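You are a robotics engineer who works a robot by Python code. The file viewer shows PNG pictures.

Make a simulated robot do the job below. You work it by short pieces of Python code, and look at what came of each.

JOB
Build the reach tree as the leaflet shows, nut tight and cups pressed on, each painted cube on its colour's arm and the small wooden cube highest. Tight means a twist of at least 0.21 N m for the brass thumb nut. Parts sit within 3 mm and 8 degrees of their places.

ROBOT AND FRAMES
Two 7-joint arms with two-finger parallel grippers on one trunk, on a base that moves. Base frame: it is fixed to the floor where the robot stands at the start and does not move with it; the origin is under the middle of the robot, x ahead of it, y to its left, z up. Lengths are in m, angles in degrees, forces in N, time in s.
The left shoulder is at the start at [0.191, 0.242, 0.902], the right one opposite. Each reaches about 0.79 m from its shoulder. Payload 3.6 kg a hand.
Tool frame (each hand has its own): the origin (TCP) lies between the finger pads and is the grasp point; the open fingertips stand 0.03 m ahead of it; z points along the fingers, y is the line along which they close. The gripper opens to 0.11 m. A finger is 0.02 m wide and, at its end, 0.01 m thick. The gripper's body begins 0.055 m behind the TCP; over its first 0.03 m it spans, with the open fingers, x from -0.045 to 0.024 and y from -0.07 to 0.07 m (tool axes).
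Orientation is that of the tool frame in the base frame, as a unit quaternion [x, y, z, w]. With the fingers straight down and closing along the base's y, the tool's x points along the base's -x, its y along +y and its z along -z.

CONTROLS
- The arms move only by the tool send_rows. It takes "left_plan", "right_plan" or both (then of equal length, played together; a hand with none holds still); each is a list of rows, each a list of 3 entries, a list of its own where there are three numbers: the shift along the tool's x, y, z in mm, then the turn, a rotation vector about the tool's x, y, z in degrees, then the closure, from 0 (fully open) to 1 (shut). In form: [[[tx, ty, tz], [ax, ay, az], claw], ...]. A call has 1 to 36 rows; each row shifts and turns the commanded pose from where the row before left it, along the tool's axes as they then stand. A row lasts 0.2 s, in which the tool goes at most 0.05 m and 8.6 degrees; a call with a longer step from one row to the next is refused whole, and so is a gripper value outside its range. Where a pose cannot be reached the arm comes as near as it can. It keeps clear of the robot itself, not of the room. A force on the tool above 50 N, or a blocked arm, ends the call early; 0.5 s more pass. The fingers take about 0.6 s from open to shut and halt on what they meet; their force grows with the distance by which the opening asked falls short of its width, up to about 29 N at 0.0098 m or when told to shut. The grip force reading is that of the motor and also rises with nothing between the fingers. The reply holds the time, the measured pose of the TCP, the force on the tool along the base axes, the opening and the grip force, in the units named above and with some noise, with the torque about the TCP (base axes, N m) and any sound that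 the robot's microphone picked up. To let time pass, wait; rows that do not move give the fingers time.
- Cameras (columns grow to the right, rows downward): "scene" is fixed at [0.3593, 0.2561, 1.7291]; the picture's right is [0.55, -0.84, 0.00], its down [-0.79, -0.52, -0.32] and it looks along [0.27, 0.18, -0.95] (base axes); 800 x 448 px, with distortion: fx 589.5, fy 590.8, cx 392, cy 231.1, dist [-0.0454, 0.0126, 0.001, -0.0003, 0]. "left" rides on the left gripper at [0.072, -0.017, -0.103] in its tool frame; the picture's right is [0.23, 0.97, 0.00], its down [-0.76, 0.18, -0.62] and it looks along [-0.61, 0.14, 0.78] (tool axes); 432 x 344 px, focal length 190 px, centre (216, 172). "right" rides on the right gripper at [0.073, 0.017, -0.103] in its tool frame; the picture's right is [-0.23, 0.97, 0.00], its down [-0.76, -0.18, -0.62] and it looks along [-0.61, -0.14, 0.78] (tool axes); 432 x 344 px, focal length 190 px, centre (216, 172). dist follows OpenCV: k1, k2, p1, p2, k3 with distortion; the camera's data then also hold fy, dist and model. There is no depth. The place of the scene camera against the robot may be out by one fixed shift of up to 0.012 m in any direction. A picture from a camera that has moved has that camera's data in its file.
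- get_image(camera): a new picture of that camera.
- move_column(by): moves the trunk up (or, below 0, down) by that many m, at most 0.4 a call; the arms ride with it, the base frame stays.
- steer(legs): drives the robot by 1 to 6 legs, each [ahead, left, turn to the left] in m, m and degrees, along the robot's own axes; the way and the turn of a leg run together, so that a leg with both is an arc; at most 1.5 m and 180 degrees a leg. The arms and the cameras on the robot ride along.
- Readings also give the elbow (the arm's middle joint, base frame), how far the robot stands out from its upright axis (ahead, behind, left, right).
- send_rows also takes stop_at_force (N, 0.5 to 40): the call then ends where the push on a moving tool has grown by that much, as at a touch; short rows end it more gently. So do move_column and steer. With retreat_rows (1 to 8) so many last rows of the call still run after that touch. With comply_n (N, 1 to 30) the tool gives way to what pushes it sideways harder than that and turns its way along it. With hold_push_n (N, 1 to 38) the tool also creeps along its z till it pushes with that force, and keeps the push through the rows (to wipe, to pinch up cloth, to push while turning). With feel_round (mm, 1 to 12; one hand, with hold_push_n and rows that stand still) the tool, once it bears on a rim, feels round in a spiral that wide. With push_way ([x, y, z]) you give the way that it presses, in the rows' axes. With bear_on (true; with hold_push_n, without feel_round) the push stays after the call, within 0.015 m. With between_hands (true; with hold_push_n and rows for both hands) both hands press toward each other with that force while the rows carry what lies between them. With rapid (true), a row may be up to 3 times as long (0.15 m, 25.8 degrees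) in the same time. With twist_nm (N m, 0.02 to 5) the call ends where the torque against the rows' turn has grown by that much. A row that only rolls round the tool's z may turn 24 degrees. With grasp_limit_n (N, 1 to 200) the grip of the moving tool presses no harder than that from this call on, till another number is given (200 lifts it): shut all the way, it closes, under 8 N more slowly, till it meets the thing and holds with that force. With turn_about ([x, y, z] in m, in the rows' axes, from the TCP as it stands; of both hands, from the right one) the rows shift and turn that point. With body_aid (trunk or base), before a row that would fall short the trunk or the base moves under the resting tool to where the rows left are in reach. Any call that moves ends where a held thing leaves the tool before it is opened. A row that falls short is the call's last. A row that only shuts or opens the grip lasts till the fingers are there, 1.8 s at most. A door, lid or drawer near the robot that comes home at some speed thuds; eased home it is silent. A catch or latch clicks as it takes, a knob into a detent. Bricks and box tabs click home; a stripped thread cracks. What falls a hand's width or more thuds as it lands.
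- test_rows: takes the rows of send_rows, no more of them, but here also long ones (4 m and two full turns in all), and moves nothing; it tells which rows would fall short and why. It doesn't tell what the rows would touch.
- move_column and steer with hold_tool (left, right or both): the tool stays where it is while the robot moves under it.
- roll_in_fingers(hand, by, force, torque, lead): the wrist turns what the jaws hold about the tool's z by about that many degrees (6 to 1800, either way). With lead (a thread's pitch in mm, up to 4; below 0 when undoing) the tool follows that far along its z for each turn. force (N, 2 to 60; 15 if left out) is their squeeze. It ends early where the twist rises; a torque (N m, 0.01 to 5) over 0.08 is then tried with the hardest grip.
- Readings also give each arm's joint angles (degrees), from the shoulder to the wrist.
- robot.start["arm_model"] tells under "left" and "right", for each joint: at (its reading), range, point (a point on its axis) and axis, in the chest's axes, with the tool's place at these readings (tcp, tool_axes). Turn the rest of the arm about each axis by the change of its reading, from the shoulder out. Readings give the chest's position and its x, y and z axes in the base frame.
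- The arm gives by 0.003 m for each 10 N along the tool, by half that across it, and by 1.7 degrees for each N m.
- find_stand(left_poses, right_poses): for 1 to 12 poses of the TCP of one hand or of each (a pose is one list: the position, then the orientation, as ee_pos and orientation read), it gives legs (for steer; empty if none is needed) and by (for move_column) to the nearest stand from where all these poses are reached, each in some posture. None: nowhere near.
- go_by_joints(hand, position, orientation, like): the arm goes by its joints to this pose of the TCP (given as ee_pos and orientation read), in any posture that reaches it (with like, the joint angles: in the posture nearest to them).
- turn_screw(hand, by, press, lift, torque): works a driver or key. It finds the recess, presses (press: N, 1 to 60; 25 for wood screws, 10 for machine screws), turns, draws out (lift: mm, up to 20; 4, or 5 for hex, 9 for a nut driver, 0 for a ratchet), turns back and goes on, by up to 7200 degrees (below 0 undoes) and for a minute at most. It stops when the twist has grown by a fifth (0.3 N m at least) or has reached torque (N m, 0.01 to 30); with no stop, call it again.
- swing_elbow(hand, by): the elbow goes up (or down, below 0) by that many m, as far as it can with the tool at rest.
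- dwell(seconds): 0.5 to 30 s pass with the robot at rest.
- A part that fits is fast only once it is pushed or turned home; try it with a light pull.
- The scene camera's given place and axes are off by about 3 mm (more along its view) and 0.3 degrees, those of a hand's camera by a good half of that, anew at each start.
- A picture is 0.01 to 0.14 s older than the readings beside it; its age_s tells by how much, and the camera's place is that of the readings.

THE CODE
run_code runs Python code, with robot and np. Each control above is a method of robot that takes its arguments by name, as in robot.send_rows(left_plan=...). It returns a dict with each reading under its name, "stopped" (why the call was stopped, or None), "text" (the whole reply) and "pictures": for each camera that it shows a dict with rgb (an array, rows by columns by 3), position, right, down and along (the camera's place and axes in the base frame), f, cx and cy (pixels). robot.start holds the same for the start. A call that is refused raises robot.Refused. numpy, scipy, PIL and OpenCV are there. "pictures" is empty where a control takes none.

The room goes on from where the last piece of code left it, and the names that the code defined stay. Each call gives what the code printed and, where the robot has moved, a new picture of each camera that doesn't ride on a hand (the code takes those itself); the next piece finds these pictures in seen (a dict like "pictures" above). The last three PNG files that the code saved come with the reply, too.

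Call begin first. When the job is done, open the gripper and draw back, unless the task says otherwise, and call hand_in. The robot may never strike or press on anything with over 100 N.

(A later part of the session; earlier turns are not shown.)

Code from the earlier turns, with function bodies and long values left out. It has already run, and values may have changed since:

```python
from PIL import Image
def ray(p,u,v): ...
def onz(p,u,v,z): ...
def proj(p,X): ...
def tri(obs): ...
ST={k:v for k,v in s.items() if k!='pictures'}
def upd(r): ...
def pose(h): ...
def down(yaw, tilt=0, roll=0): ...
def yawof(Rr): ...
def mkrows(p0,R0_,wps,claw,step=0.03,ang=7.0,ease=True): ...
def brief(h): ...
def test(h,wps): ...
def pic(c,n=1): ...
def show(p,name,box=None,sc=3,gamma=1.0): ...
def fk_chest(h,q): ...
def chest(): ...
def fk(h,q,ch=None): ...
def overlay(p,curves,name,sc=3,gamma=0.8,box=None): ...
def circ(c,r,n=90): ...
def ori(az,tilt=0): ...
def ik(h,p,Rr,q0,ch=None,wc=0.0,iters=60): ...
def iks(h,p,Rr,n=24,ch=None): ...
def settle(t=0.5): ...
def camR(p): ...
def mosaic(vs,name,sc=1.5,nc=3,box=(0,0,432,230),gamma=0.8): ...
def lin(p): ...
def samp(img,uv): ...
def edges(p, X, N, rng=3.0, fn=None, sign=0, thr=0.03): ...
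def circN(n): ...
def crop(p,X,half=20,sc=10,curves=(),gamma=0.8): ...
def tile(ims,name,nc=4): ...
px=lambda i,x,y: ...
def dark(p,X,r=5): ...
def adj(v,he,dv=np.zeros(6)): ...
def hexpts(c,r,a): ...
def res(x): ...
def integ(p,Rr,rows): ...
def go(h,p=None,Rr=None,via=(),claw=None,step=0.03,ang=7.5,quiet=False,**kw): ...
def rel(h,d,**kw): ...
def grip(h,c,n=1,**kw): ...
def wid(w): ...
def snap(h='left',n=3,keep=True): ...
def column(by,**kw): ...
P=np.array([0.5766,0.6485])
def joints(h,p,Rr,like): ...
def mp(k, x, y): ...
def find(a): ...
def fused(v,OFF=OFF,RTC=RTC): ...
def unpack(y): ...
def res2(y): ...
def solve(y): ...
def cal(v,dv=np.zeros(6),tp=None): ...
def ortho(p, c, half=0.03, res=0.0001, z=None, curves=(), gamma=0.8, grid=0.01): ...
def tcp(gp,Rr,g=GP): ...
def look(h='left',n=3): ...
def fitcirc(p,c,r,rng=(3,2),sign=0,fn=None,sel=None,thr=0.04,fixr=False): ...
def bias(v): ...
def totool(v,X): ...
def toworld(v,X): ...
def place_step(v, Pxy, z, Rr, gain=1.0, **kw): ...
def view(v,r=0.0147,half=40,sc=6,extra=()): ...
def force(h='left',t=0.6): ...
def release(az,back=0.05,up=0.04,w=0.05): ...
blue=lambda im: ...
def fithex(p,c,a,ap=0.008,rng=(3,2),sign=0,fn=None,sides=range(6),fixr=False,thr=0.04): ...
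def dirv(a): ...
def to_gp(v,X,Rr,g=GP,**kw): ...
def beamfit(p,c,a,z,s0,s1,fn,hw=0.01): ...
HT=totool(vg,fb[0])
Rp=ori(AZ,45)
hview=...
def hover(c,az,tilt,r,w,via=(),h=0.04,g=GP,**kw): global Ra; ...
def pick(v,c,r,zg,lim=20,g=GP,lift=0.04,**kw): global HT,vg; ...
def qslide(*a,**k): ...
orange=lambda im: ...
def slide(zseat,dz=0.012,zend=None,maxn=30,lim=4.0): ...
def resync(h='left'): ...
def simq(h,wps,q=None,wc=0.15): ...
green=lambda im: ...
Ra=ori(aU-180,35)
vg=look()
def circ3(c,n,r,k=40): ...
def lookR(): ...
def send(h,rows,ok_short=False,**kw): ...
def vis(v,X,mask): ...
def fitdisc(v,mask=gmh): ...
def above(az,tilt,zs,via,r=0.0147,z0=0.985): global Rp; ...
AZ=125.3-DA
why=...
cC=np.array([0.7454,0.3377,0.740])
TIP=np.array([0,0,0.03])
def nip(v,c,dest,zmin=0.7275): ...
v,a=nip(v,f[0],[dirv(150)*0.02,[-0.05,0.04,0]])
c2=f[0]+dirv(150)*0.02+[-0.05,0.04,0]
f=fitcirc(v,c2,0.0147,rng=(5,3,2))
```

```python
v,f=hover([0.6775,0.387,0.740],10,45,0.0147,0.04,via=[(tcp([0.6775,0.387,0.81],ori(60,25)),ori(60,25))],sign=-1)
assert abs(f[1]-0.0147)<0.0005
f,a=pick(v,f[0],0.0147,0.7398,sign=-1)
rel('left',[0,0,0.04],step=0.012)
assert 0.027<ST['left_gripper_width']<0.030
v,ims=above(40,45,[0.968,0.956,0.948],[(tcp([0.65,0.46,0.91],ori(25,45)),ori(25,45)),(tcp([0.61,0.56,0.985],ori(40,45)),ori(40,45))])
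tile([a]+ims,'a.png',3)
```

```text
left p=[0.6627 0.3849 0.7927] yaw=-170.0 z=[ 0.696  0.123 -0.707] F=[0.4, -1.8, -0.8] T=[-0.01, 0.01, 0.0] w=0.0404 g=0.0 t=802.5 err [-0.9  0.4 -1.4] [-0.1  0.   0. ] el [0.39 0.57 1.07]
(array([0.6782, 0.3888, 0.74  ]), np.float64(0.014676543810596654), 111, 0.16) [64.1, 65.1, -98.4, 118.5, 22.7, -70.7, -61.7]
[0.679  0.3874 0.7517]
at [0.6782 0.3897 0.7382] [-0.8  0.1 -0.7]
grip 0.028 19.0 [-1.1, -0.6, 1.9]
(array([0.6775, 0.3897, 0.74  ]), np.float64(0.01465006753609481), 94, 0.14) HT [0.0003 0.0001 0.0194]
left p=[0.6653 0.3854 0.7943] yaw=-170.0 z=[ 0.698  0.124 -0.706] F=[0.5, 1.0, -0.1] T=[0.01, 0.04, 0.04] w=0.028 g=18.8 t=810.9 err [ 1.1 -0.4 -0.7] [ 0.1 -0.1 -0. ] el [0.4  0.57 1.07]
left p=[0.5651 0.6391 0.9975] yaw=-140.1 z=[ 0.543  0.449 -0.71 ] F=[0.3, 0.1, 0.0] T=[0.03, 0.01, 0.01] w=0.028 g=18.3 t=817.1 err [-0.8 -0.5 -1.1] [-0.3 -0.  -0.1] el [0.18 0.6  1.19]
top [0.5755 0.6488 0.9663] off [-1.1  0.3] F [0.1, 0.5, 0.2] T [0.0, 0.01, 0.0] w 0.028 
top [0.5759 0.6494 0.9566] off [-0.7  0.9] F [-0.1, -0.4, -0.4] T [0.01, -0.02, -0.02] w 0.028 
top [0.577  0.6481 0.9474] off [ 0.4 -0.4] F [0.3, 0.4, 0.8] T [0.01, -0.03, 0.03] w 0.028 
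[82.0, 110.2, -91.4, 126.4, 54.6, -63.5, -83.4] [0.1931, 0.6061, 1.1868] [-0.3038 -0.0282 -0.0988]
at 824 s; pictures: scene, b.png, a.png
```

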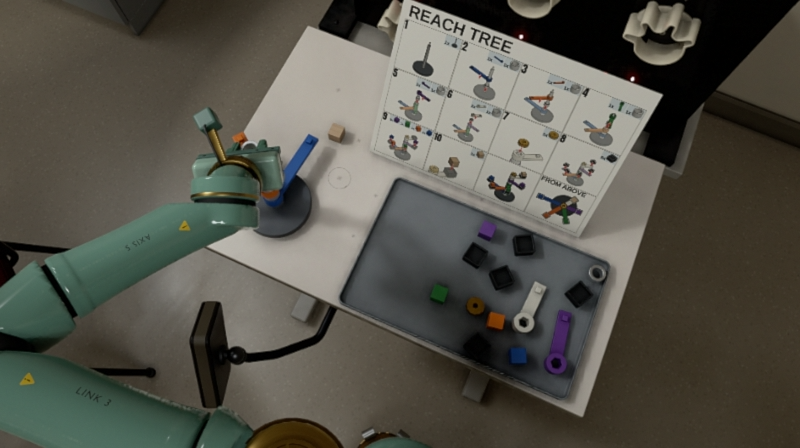

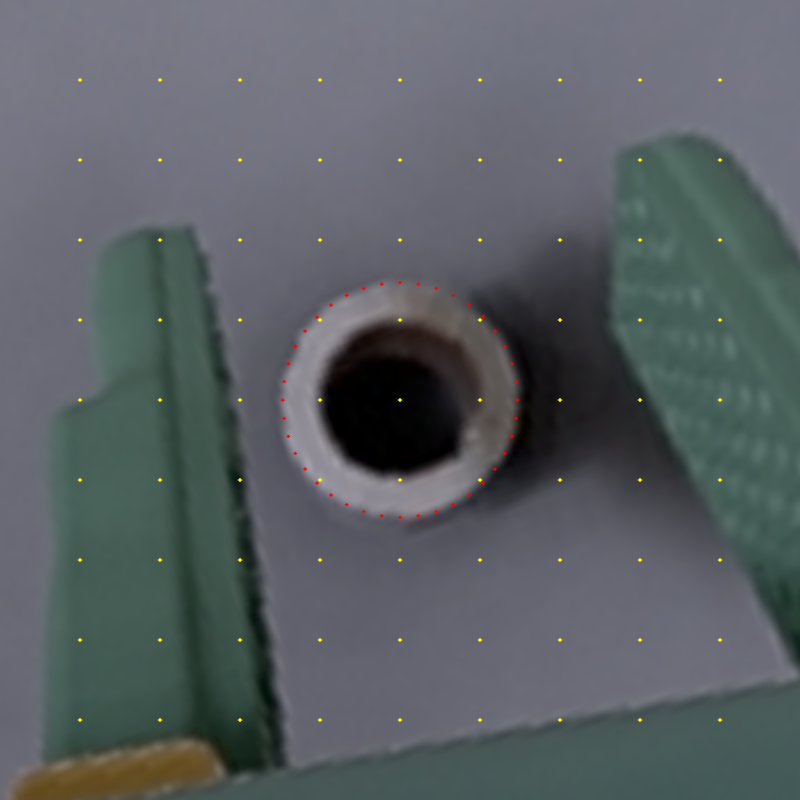

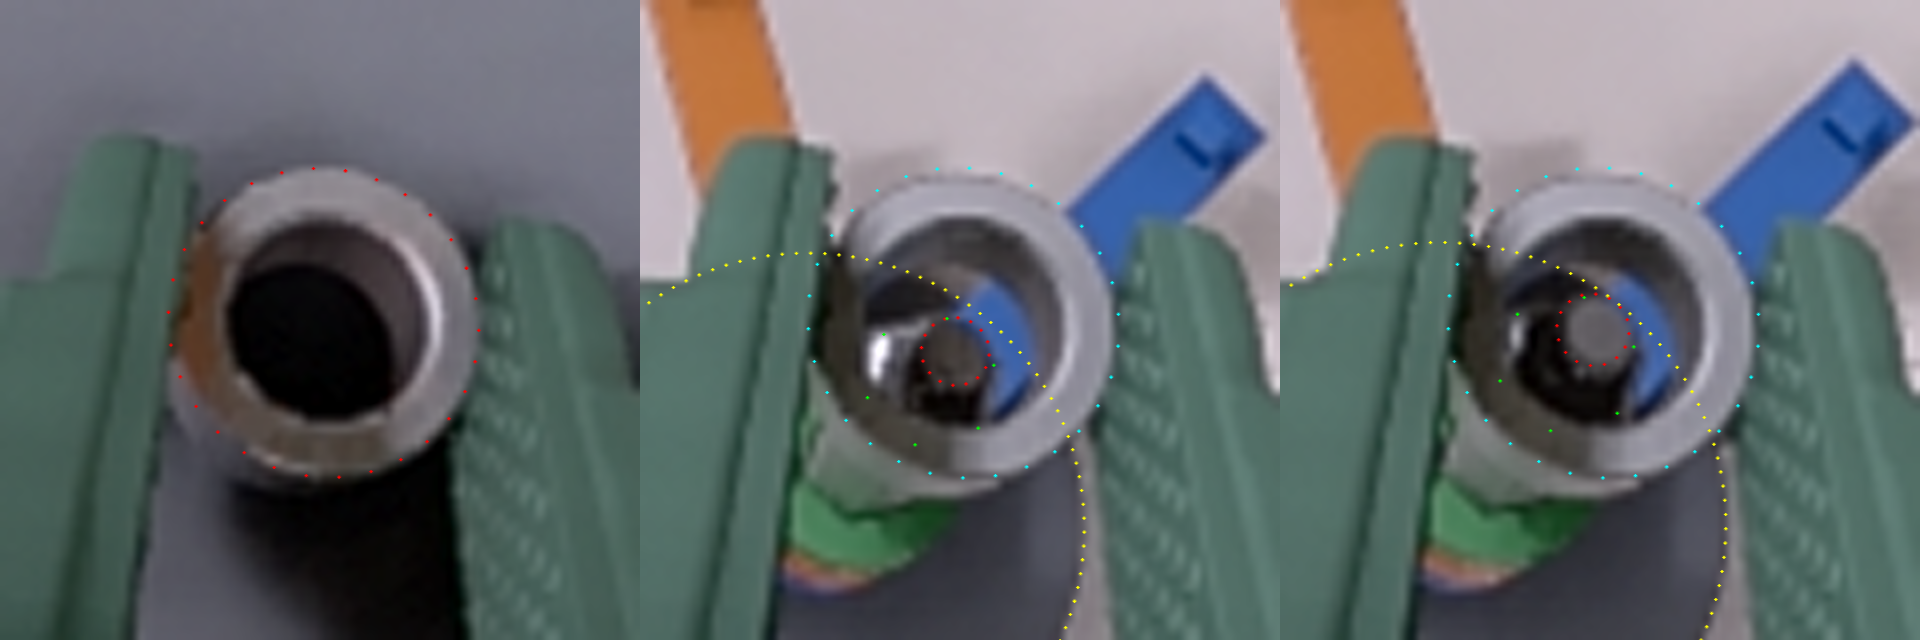

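```python
v,why=qslide(0.868,dz=0.008,zend=0.915,lim=3.0)
if why=='end': v,why=qslide(0.8678)
assert why in('seated','bears') and abs(toworld(v,HT)[2]-0.8678)<0.003
release(40,back=0.05,up=0.05,w=0.05)
v=look();show(v,'a.png',gamma=0.8,box=(60,0,380,230),sc=3)
resync()
purple=lambda im:im[...,2]+im[...,0]-2*im[...,1]
cP=np.array([0.6034,0.0861,0.744])
v,f=hover(cP,25,0,0.017,0.042,via=[(tcp([0.60,0.48,0.93],ori(25,30)),ori(25,30)),(tcp([0.61,0.12,0.85],ori(25,0)),ori(25,0))],h=0.035,fn=purple,sign=-1,rng=(5,3,2))
Image.fromarray(ortho(v,[*cP[:2],0.7335],0.06,0.00015,curves=[(circ(f[0],0.017,40),(255,0,0)),(circ([*f[0][:2],0.7335],0.031,60),(255,255,255))])).save('c.png')
```

```text
7 steps end []
top [0.5767 0.6482 0.9177] off [ 0.1 -0.3] F [-0.1  0.8 -0.1] T [0.01, 0.02, 0.02]
top [0.5767 0.6487 0.9146] off [0.1 0.2] F [-0.1  2.7  0.6] T [0.08, -0.05, 0.01]
7 steps seated []
top [0.5772 0.6487 0.87  ] off [0.6 0.2] F [0.1 0.1 0.7] T [0.01, 0.0, -0.02]
top [0.5767 0.6494 0.8688] off [0.1 0.9] F [-0.9 -2.6  0.7] T [-0.05, 0.03, 0.02]
grip 0.0499 0.1 [0.7, -0.1, -0.4]
left p=[0.6041 0.0844 0.798 ] yaw=-154.8 z=[ 0.002  0.002 -1.   ] F=[0.4, -0.9, -0.2] T=[0.01, -0.02, -0.01] w=0.0421 g=0.0 t=865.5 err [ 0.7 -1.7 -1. ] [ 0.1 -0.1  0.2] el [0.54 0.37 1.03]
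(array([0.6028, 0.0838, 0.744 ]), np.float64(0.016891266241165447), 105, 0.1) [72.7, 16.8, -91.0, 98.5, 95.3, -103.2, -39.4]
at 866 s; pictures: scene, a.png, b.png, c.png
```

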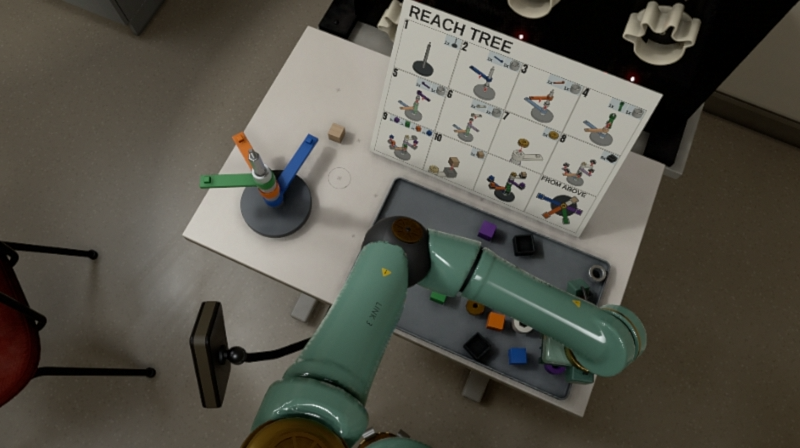

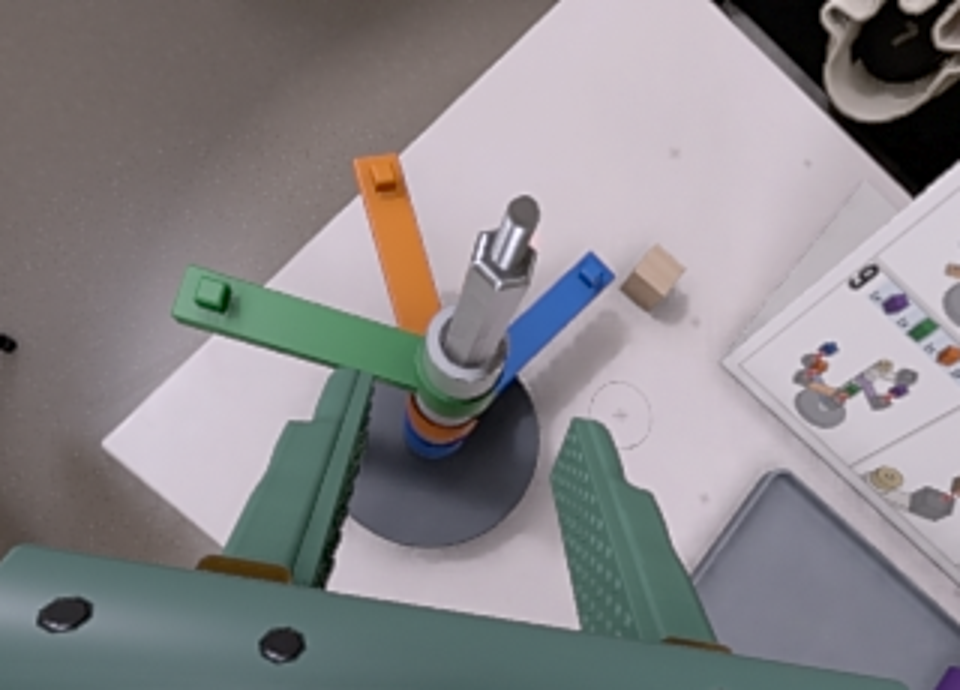

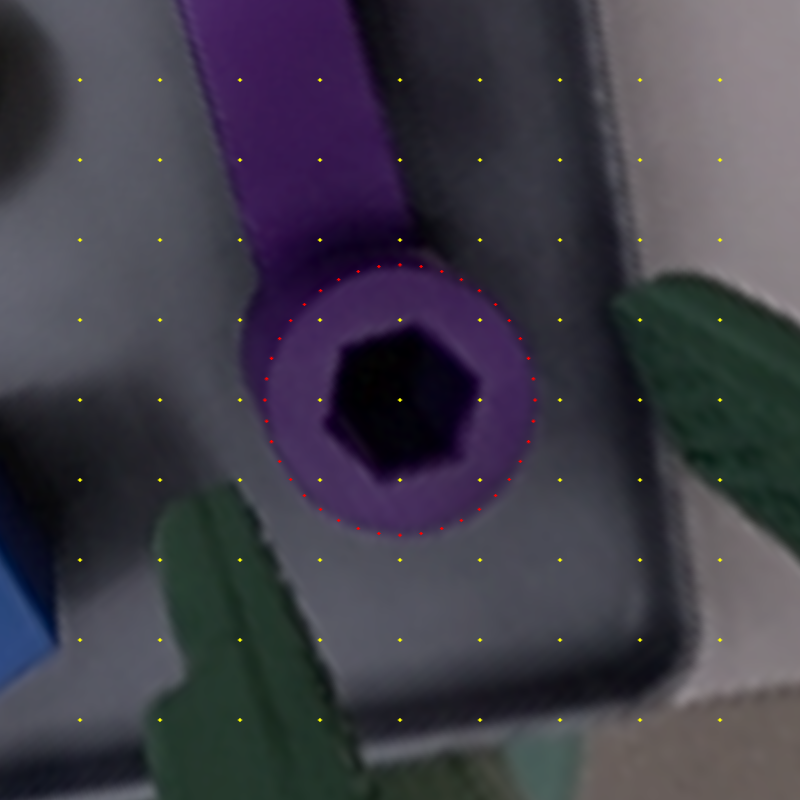

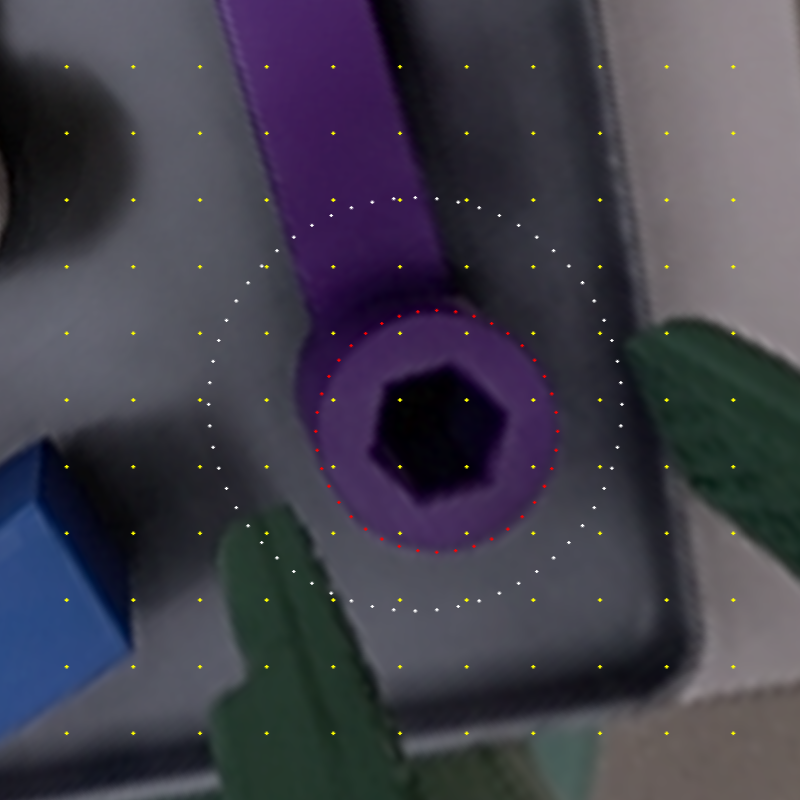

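```python
GV=np.array([0,0,0.012])
ab=beamfit(v,f[0],18,0.73,0.025,0.07,purple);print(ab)
v,f=hover(f[0],15,0,0.017,0.0405,h=0.03,g=GV,fn=purple,sign=-1)
f,a=pick(v,f[0]+dirv(105)*0.0008,0.017,0.7445,lim=20,g=GV,fn=purple,sign=-1)
f=fitcirc(vg,np.r_[f[0][:2],0.744],0.017,sign=0,rng=(2,1.5));ab=beamfit(vg,f[0],18,0.73,0.025,0.06,purple);fh=fithex(vg,f[0],18,sign=1);DA=ab[0]-(yawof(vg['R'])+180);print(f,ab,DA,fh,totool(vg,f[0]),totool(vg,fh[0]))
rel('left',[0,0,0.03],step=0.008)
v1=look()
tile([a,crop(v1,toworld(v1,HT),40,8,[(circ(toworld(v1,HT),0.017,30),(255,0,0))])[0]],'a.png',2)
```

```text
(np.float64(16.3), np.float64(0.0112), 40)
left p=[0.6048 0.0831 0.7853] yaw=-165.1 z=[-0.002  0.002 -1.   ] F=[-0.1, 0.4, 0.1] T=[-0.01, 0.0, 0.01] w=0.0401 g=0.0 t=866.8 err [ 2.  -0.7 -0.7] [ 0.1  0.1 -0.1] el [0.54 0.36 1.01]
(array([0.603 , 0.0838, 0.744 ]), np.float64(0.01692878188846916), 102, 0.09) [70.9, 16.2, -91.1, 96.9, 93.3, -102.2, -50.9]
[0.5998 0.084  0.7571]
at [0.6023 0.084  0.7444] [-1.1 -0.6  0.5]
grip 0.0336 19.1 [-0.3, -0.5, 0.9]
(array([0.6035, 0.0846, 0.744 ]), np.float64(0.01682866051586677), 95, 0.14) HT [ 0.0009 -0.0001  0.012 ]
(array([0.6034, 0.0846, 0.744 ]), np.float64(0.016878937735201823), 96, 0.23) (np.float64(15.7), np.float64(0.0111), 40) 0.5244383452693562 (array([0.603 , 0.0844, 0.744 ]), np.float64(0.00912), np.float64(18.5), 39, 0.1) [ 0.0008 -0.0001  0.012 ] [0.0004 0.     0.012 ]
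left p=[0.6036 0.0841 0.7866] yaw=-164.8 z=[-0.003  0.004 -1.   ] F=[0.2, -0.1, 0.1] T=[0.02, 0.03, -0.01] w=0.0336 g=19.6 t=874.6 err [ 0.4 -0.2 -0.2] [0.2 0.1 0.2] el [0.54 0.36 1.01]
at 875 s; pictures: scene, b.png, a.png
```

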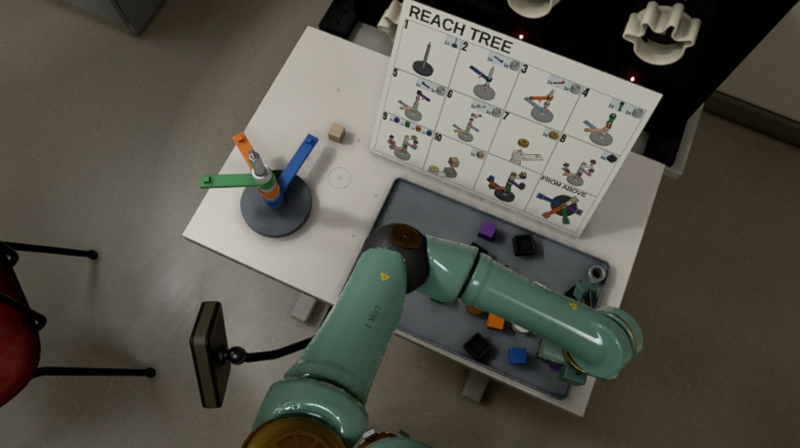

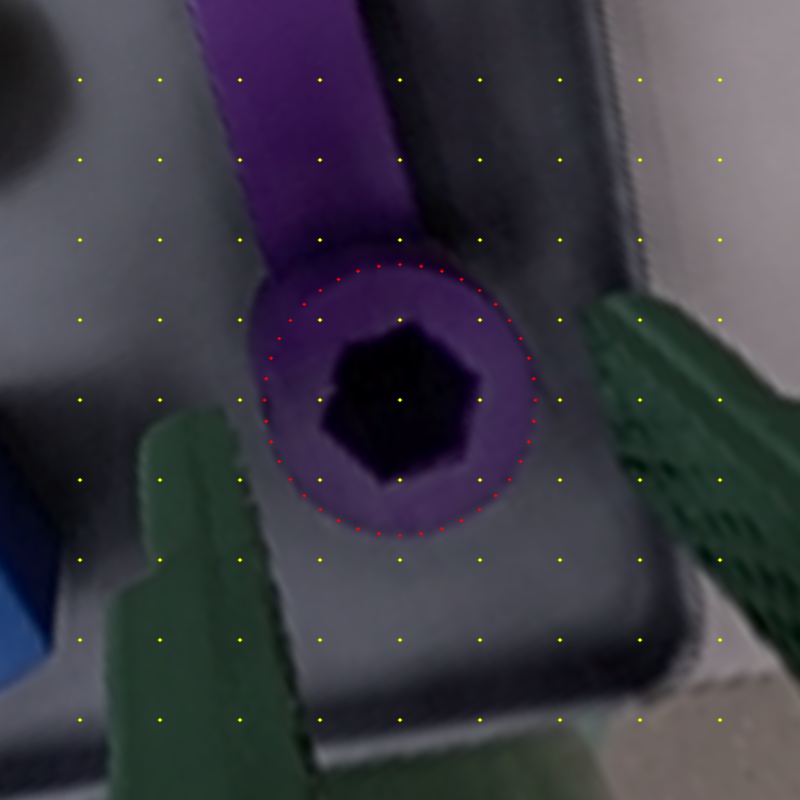

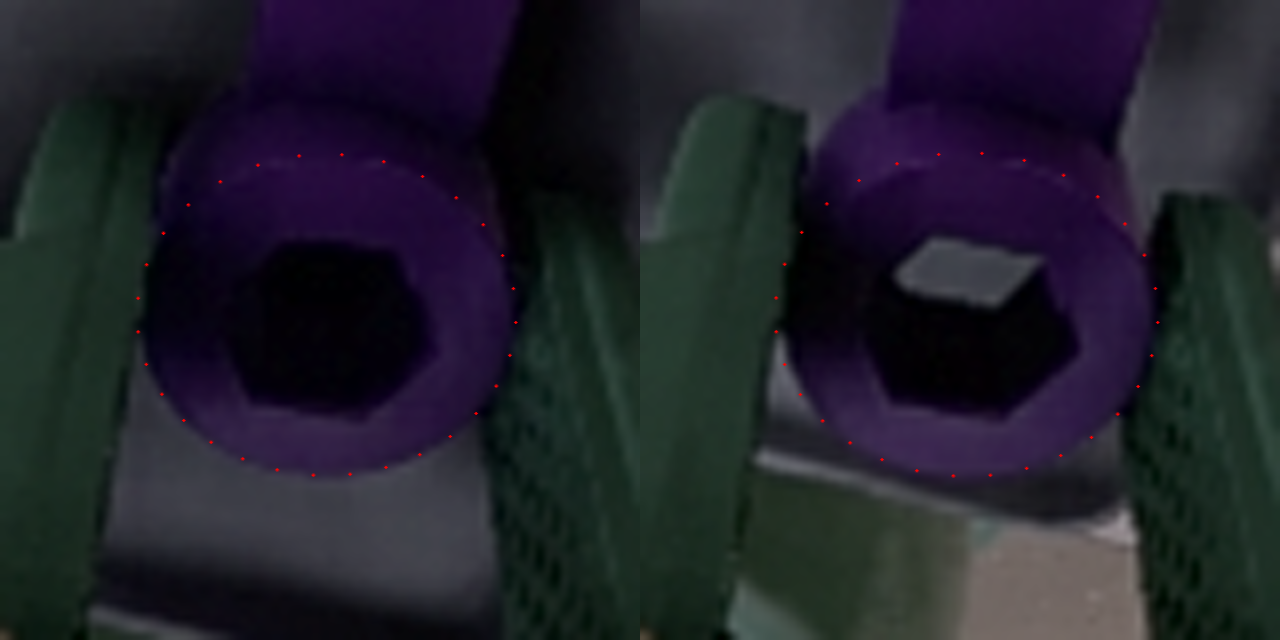

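```python
HT=np.array([0.0006,0,0.012]);AZ=185.3-DA
v,ims=above(AZ,0,[0.974,0.961,0.952],[(tcp([0.62,0.12,0.80],ori(15,0),HT),ori(15,0)),(tcp([0.63,0.38,0.81],ori(100,0),HT),ori(100,0)),(tcp([0.64,0.50,0.985],ori(AZ,0),HT),ori(AZ,0))],0.017)
print(fitdisc(v))
tile([view(v,0.017,70,6),hview(v,35,12)],'a.png',2)
```

```text
left p=[0.5777 0.6481 0.9961] yaw=4.7 z=[ 0.002  0.004 -1.   ] F=[-0.6, -0.4, -0.4] T=[-0.03, -0.04, 0.01] w=0.0336 g=19.0 t=889.9 err [ 0.5 -0.4 -0.9] [ 0.2 -0.1 -0.1] el [0.29 0.62 1.17]
top [0.5769 0.6487 0.9747] off [0.3 0.2] F [-0.2, 0.0, -0.4] T [0.01, -0.02, -0.02] w 0.0336 
top [0.5768 0.648  0.9605] off [ 0.2 -0.5] F [-0.7, 0.5, 0.2] T [0.0, -0.03, -0.01] w 0.0336 
top [0.5759 0.6508 0.9525] off [-0.7  2.3] F [0.4, 0.3, -0.4] T [-0.01, 0.02, 0.0] w 0.0336 
[86.5, 92.0, -79.1, 91.2, 124.0, -106.3, 37.6] [0.2912, 0.6175, 1.1647] [ 0.1686 -0.1043 -0.1393]
(array([0.5763, 0.6502, 0.736 ]), np.float64(0.06499991208735906), 65, 0.08)
at 896 s; pictures: scene, a.png
```

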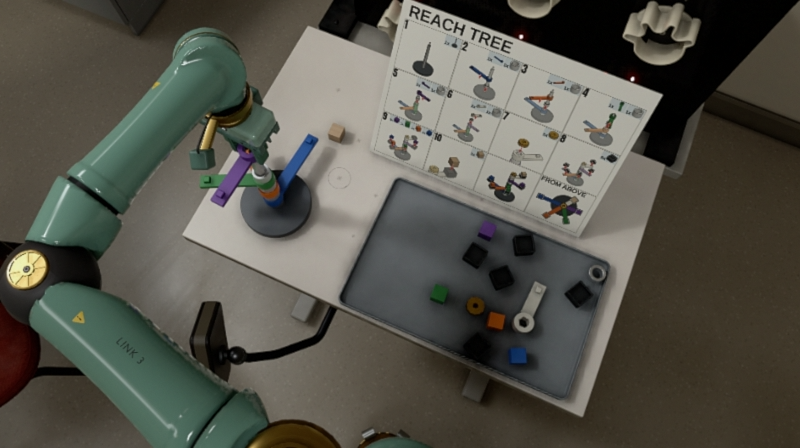

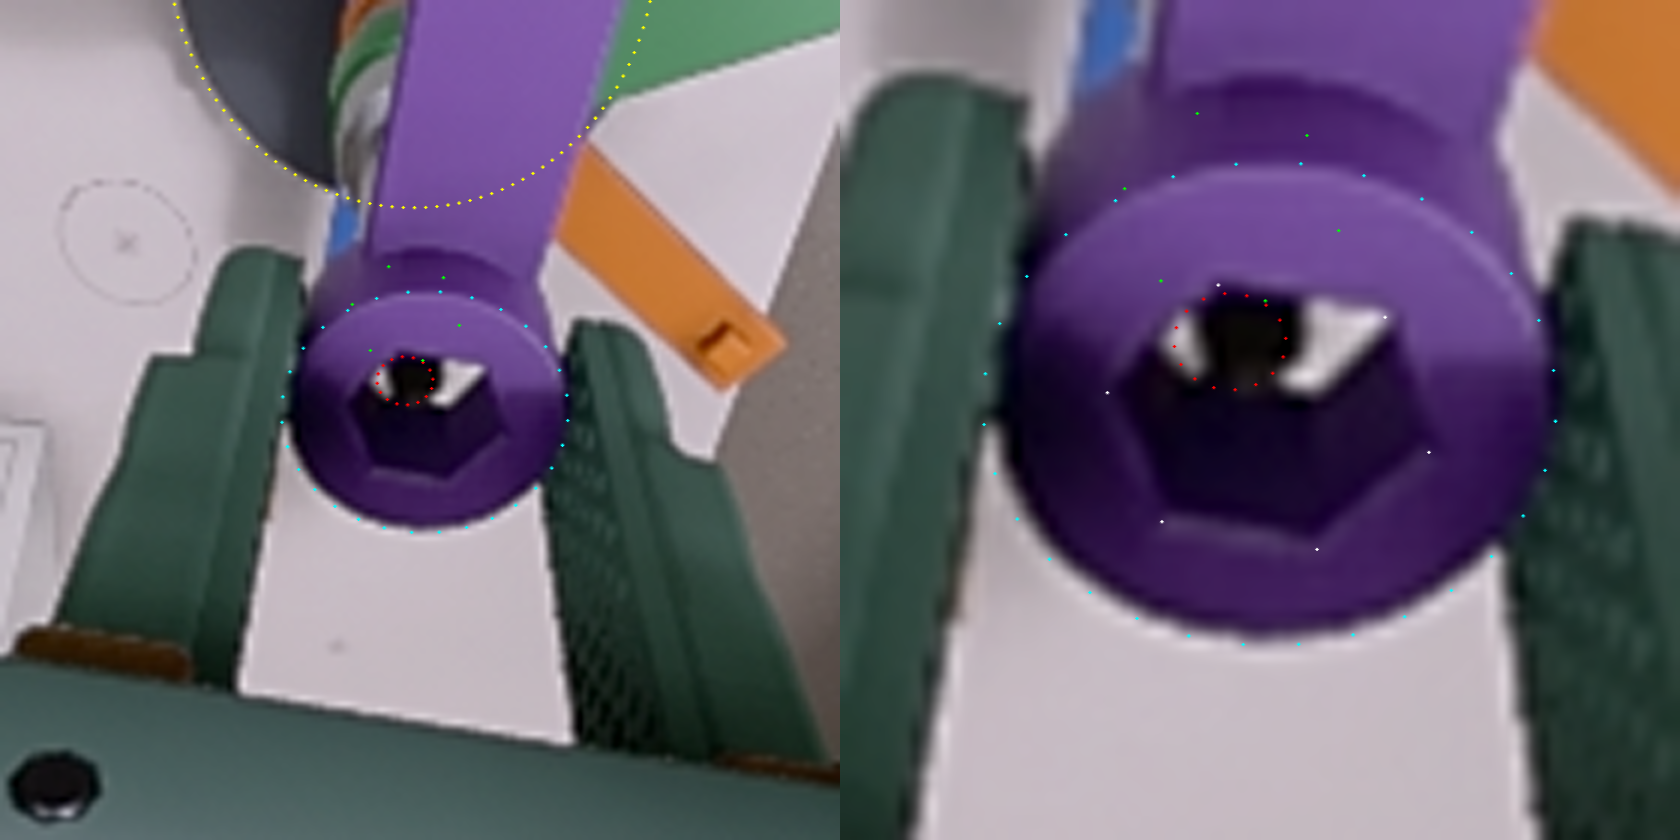

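```python
rel('left',[0.0003,-0.0009,-0.002],quiet=True)
v,why=qslide(0.890,dz=0.007,zend=0.915,lim=3.0)
if why=='end': v,why=qslide(0.8905)
show(v,'a.png',gamma=0.8,sc=2)
```

```text
8 steps end []
top [0.5766 0.6486 0.9183] off [0.  0.1] F [-1.9 -0.1 -0.1] T [0.02, 0.06, -0.03]
top [0.5759 0.6486 0.9148] off [-0.7  0.1] F [ 2.2 -0.4  0.4] T [0.0, -0.04, -0.02]
4 steps seated []
top [0.5755 0.6488 0.8908] off [-1.1  0.3] F [-1.2 -0.6  0.8] T [-0.01, 0.04, -0.02]
top [0.5756 0.6486 0.8906] off [-1.   0.1] F [-2.2 -1.3  3.1] T [-0.09, 0.09, -0.01]
at 922 s; pictures: scene, a.png
```

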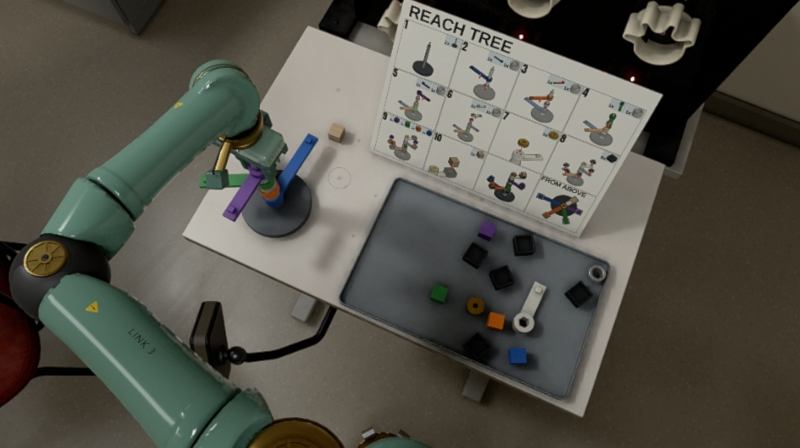

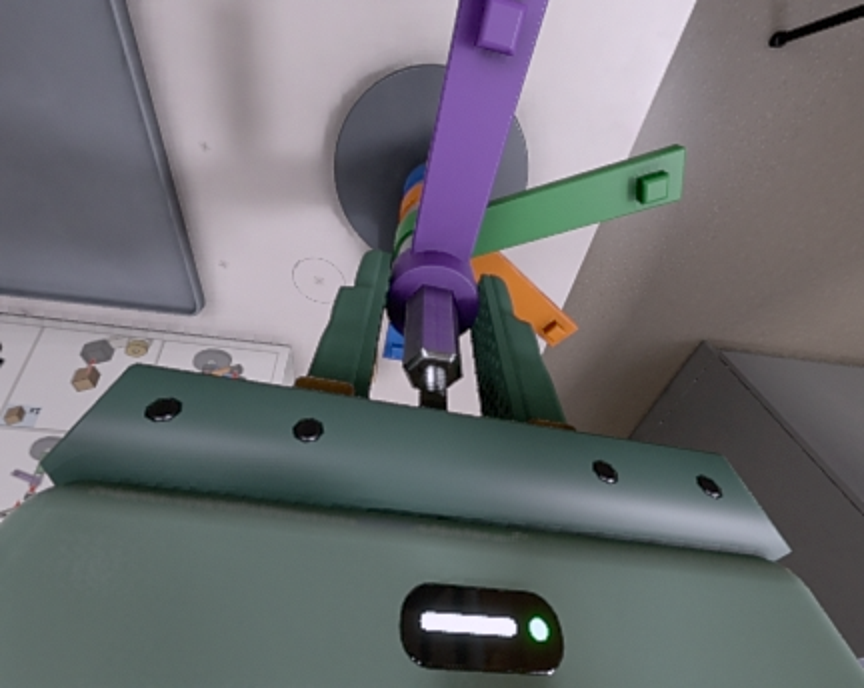

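```python
rel('left',[0,0,0.0005],quiet=True);grip('left',wid(0.055))
rel('left',[0,0,0.03],step=0.008,stop_at_force=4,quiet=True);rel('left',[0,0,0.07],step=0.02,quiet=True)
v=look();show(v,'a.png',gamma=0.8,box=(60,0,380,230),sc=3)
go('left',[0.66,0.33,1.0],ori(120,0))
column(-0.1);resync()
cE=np.array([0.7806,0.095,0.740])
v,f=hover(cE,100,0,0.0147,0.035,via=[(tcp([0.76,0.11,0.83],ori(100,0)),ori(100,0))],h=0.035)
Image.fromarray(ortho(v,[*cE[:2],0.7335],0.06,0.00015,curves=[(circ(f[0],0.0147,40),(255,0,0)),(circ([*f[0][:2],0.7335],0.028,60),(255,255,255))])).save('c.png')
```

```text
grip 0.055 0.0 [0.2, -0.8, 0.5]
left p=[0.66   0.3287 1.0019] yaw=-59.8 z=[-0.003  0.002 -1.   ] F=[0.0, -0.6, -0.3] T=[0.0, -0.02, -0.02] w=0.055 g=0.1 t=929.9 err [ 0.  -1.3  1.9] [0.1 0.2 0.2] el [0.47 0.54 1.14]
column None [-0.185, 0.578] [0.2858, 0.0619, 1.0748] [0.9641, -0.0006, -0.2656]
left p=[0.66   0.3309 0.9023] yaw=-59.8 z=[-0.001  0.003 -1.   ] F=[0.1, 0.0, -0.8] T=[0.02, 0.01, 0.0] w=0.055 g=0.2 t=931.7
right p=[ 0.5453 -0.2161  0.9242] yaw=-143.5 z=[ 0.039  0.112 -0.993] F=[0.2, -0.5, -0.4] T=[0.02, 0.0, 0.02] w=0.11 g=0.1 t=931.7
left p=[0.7797 0.0931 0.7953] yaw=-80.0 z=[ 0.002 -0.004 -1.   ] F=[0.4, -0.3, 0.1] T=[0.02, 0.03, 0.01] w=0.0347 g=0.0 t=935.5 err [-0.9 -1.9  0.3] [-0.2 -0.1 -0. ] el [0.61 0.33 0.99]
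(array([0.7807, 0.0953, 0.74  ]), np.float64(0.01496672120406961), 108, 0.16) [90.3, 10.1, -81.7, 70.8, 109.2, -109.4, 14.9]
at 936 s; pictures: scene, a.png, b.png, c.png
```

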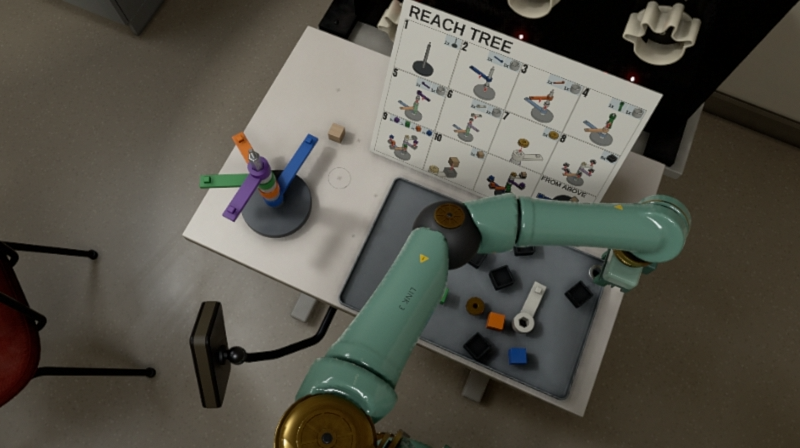

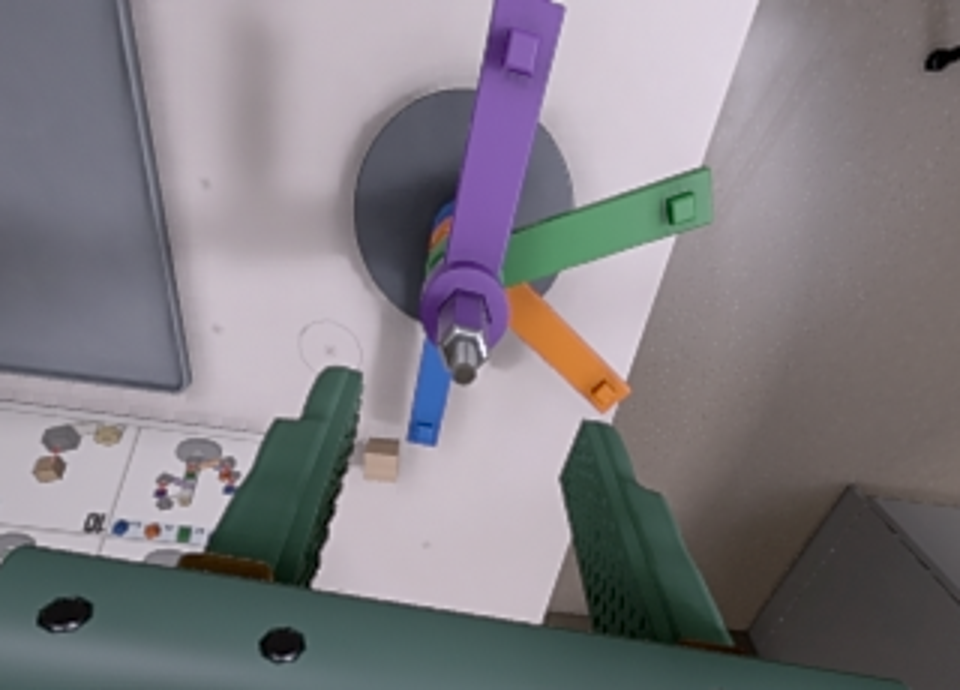

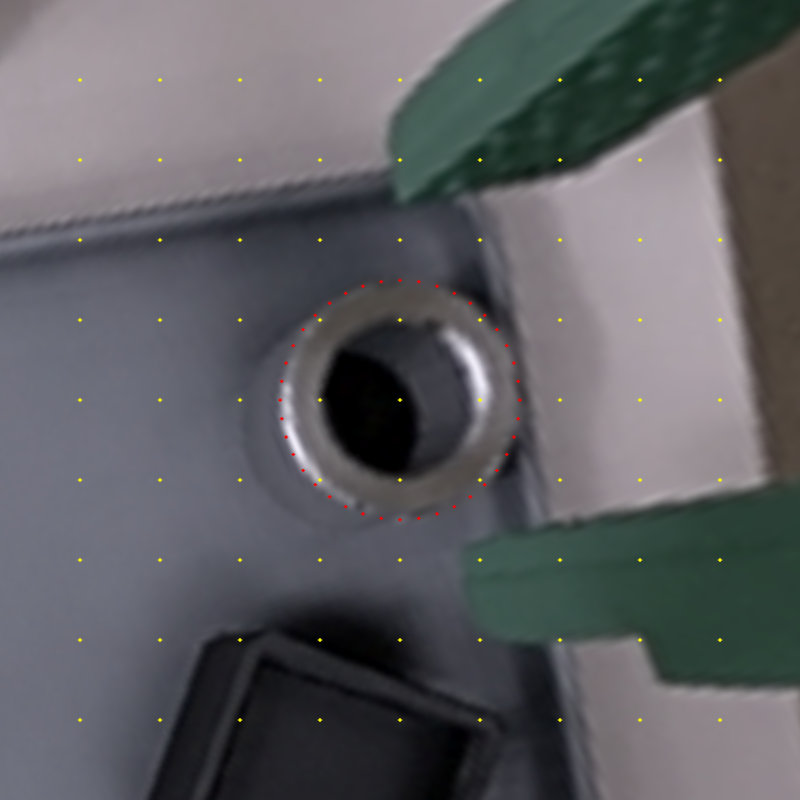

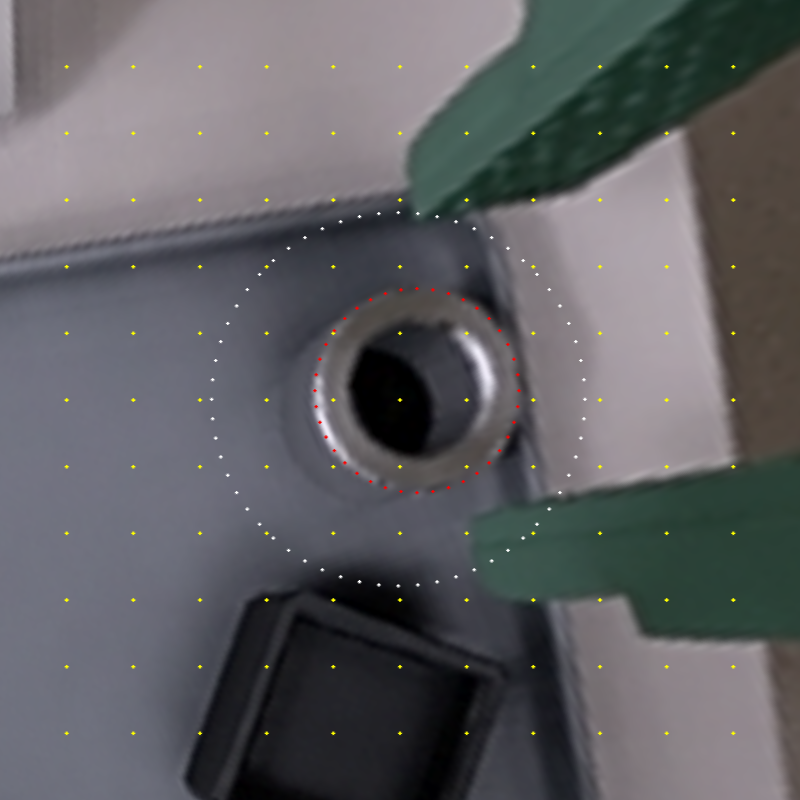

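```python
c=f[0].copy()
v,a=nip(v,c+dirv(100)*0.002,[dirv(100)*0.05,[-0.012,0.004,0]],zmin=0.731)
c2=np.r_[(toworld(v,TIP)-dirv(100)*0.002)[:2],0.740];f=fitcirc(v,c2,0.0147,rng=(2.5,2),fixr=True);print(c2,f)
tile([a,crop(v,f[0],45,7,[(circ(f[0],f[1],30),(255,0,0))])[0]],'a.png',2)
```

```text
[0.7806 0.0965 0.7444]
  >> stopped in row 10 (left hand): the force on the tool changed by as much as was asked;  []
tips at [0.7808 0.098  0.7336] True
grip 0.028 7.8 [0.5, 0.8, 1.8]
  >> stopped in row 5 (left hand): the force on the tool changed by as much as was asked;  []
left p=[0.7604 0.1506 0.7673] yaw=-80.0 z=[ 0.004 -0.001 -1.   ] F=[-0.2, 0.5, -0.4] T=[0.0, 0.02, 0.0] w=0.028 g=8.1 t=948.5 err [-0.1 -1.7  5.4] [-0.1 -0.2 -0. ] el [0.59 0.39 0.97]
grip 0.0401 0.0 [-0.4, 0.1, 0.2]
[0.7619 0.1497 0.74  ] (array([0.7619, 0.1485, 0.74  ]), np.float64(0.014700049573950652), 91, 0.27)
at 951 s; pictures: scene, a.png
```

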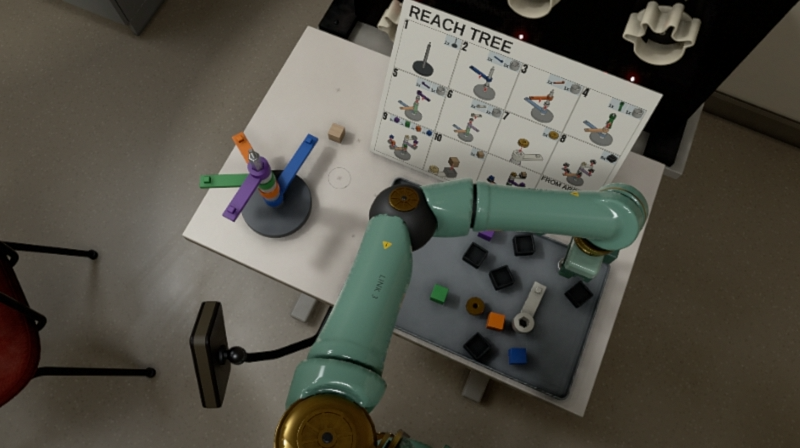

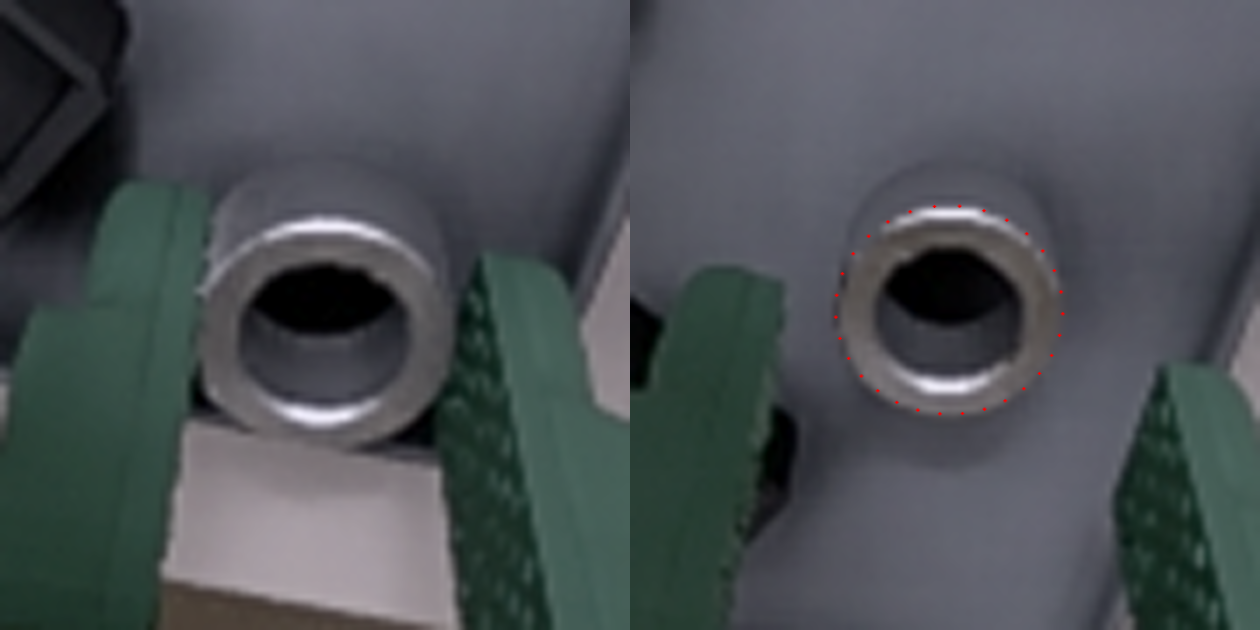

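```python
GS=np.array([0,0,0.0155])
f,a=pick(v,f[0],0.0147,0.7402,lim=15,g=GS,rng=(2,1.5))
rel('left',[0,0,0.04],step=0.012)
assert 0.027<ST['left_gripper_width']<0.030
go('left',[0.66,0.36,0.82],ori(120,0),step=0.02,ang=4)
column(0.1);resync()
v,ims=above(185,0,[0.968,0.956,0.948],[(tcp([0.64,0.50,0.985],ori(185,0),HT),ori(185,0))])
print(fitdisc(v))
tile([a]+ims,'a.png',3)
```

```text
[0.7612 0.148  0.7511]
at [0.7615 0.1482 0.7421] [ 0.4  0.2 -0.7]
grip 0.0281 13.7 [-0.7, -1.0, 0.3]
(array([0.7623, 0.1475, 0.74  ]), np.float64(0.01488830444852072), 115, 0.15) HT [-0.0008  0.0005  0.0176]
left p=[0.7603 0.1478 0.7958] yaw=-80.0 z=[ 0.    -0.003 -1.   ] F=[0.5, -1.1, 0.1] T=[-0.02, 0.0, 0.0] w=0.0278 g=13.8 t=958.7 err [-1.1 -1.7 -2.4] [-0.2 -0.  -0. ] el [0.6  0.39 0.99]
left p=[0.6588 0.3596 0.8171] yaw=-60.4 z=[ 0.007 -0.004 -1.   ] F=[-0.2, -0.5, 0.1] T=[-0.03, 0.01, 0.01] w=0.0278 g=13.5 t=961.7 err [-1.2 -0.4 -2.9] [-0.2 -0.4 -0.4] el [0.46 0.57 1.03]
column None [-0.288, 0.475] [0.2487, 0.0609, 1.1718] [0.9868, -0.0007, -0.1619]
left p=[0.661  0.3598 0.916 ] yaw=-60.4 z=[ 0.005 -0.003 -1.   ] F=[0.7, -0.2, -0.5] T=[0.0, 0.03, -0.01] w=0.0278 g=13.3 t=963.5
right p=[ 0.5471 -0.2173  1.0205] yaw=-143.5 z=[ 0.031  0.109 -0.994] F=[-0.3, -0.2, 0.5] T=[0.0, 0.01, 0.03] w=0.11 g=0.1 t=963.5
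left p=[0.5712 0.65   1.0039] yaw=5.0 z=[-0.     0.002 -1.   ] F=[0.2, -0.8, 0.4] T=[0.01, 0.0, 0.01] w=0.0278 g=13.8 t=970.6 err [-4.6  2.1  1.3] [0.1 0.  0. ] el [0.28 0.62 1.18]
top [0.5774 0.6483 0.9659] off [ 0.8 -0.2] F [0.3, -0.7, -0.7] T [-0.01, -0.04, 0.01] w 0.0278 
top [0.5777 0.648  0.9589] off [ 1.1 -0.5] F [0.0, 0.2, 0.9] T [0.0, 0.01, 0.0] w 0.0278 
top [0.578  0.6478 0.9474] off [ 1.4 -0.7] F [-0.4, -0.1, 0.0] T [0.0, 0.01, 0.05] w 0.0278 
[85.4, 91.4, -79.2, 91.1, 123.3, -105.4, 38.1] [0.2907, 0.6169, 1.1706] [0.2291 0.113  0.1122]
(array([0.577, 0.648, 0.736]), np.float64(0.06500007737635635), 67, 0.09)
at 977 s; pictures: scene, a.png
```

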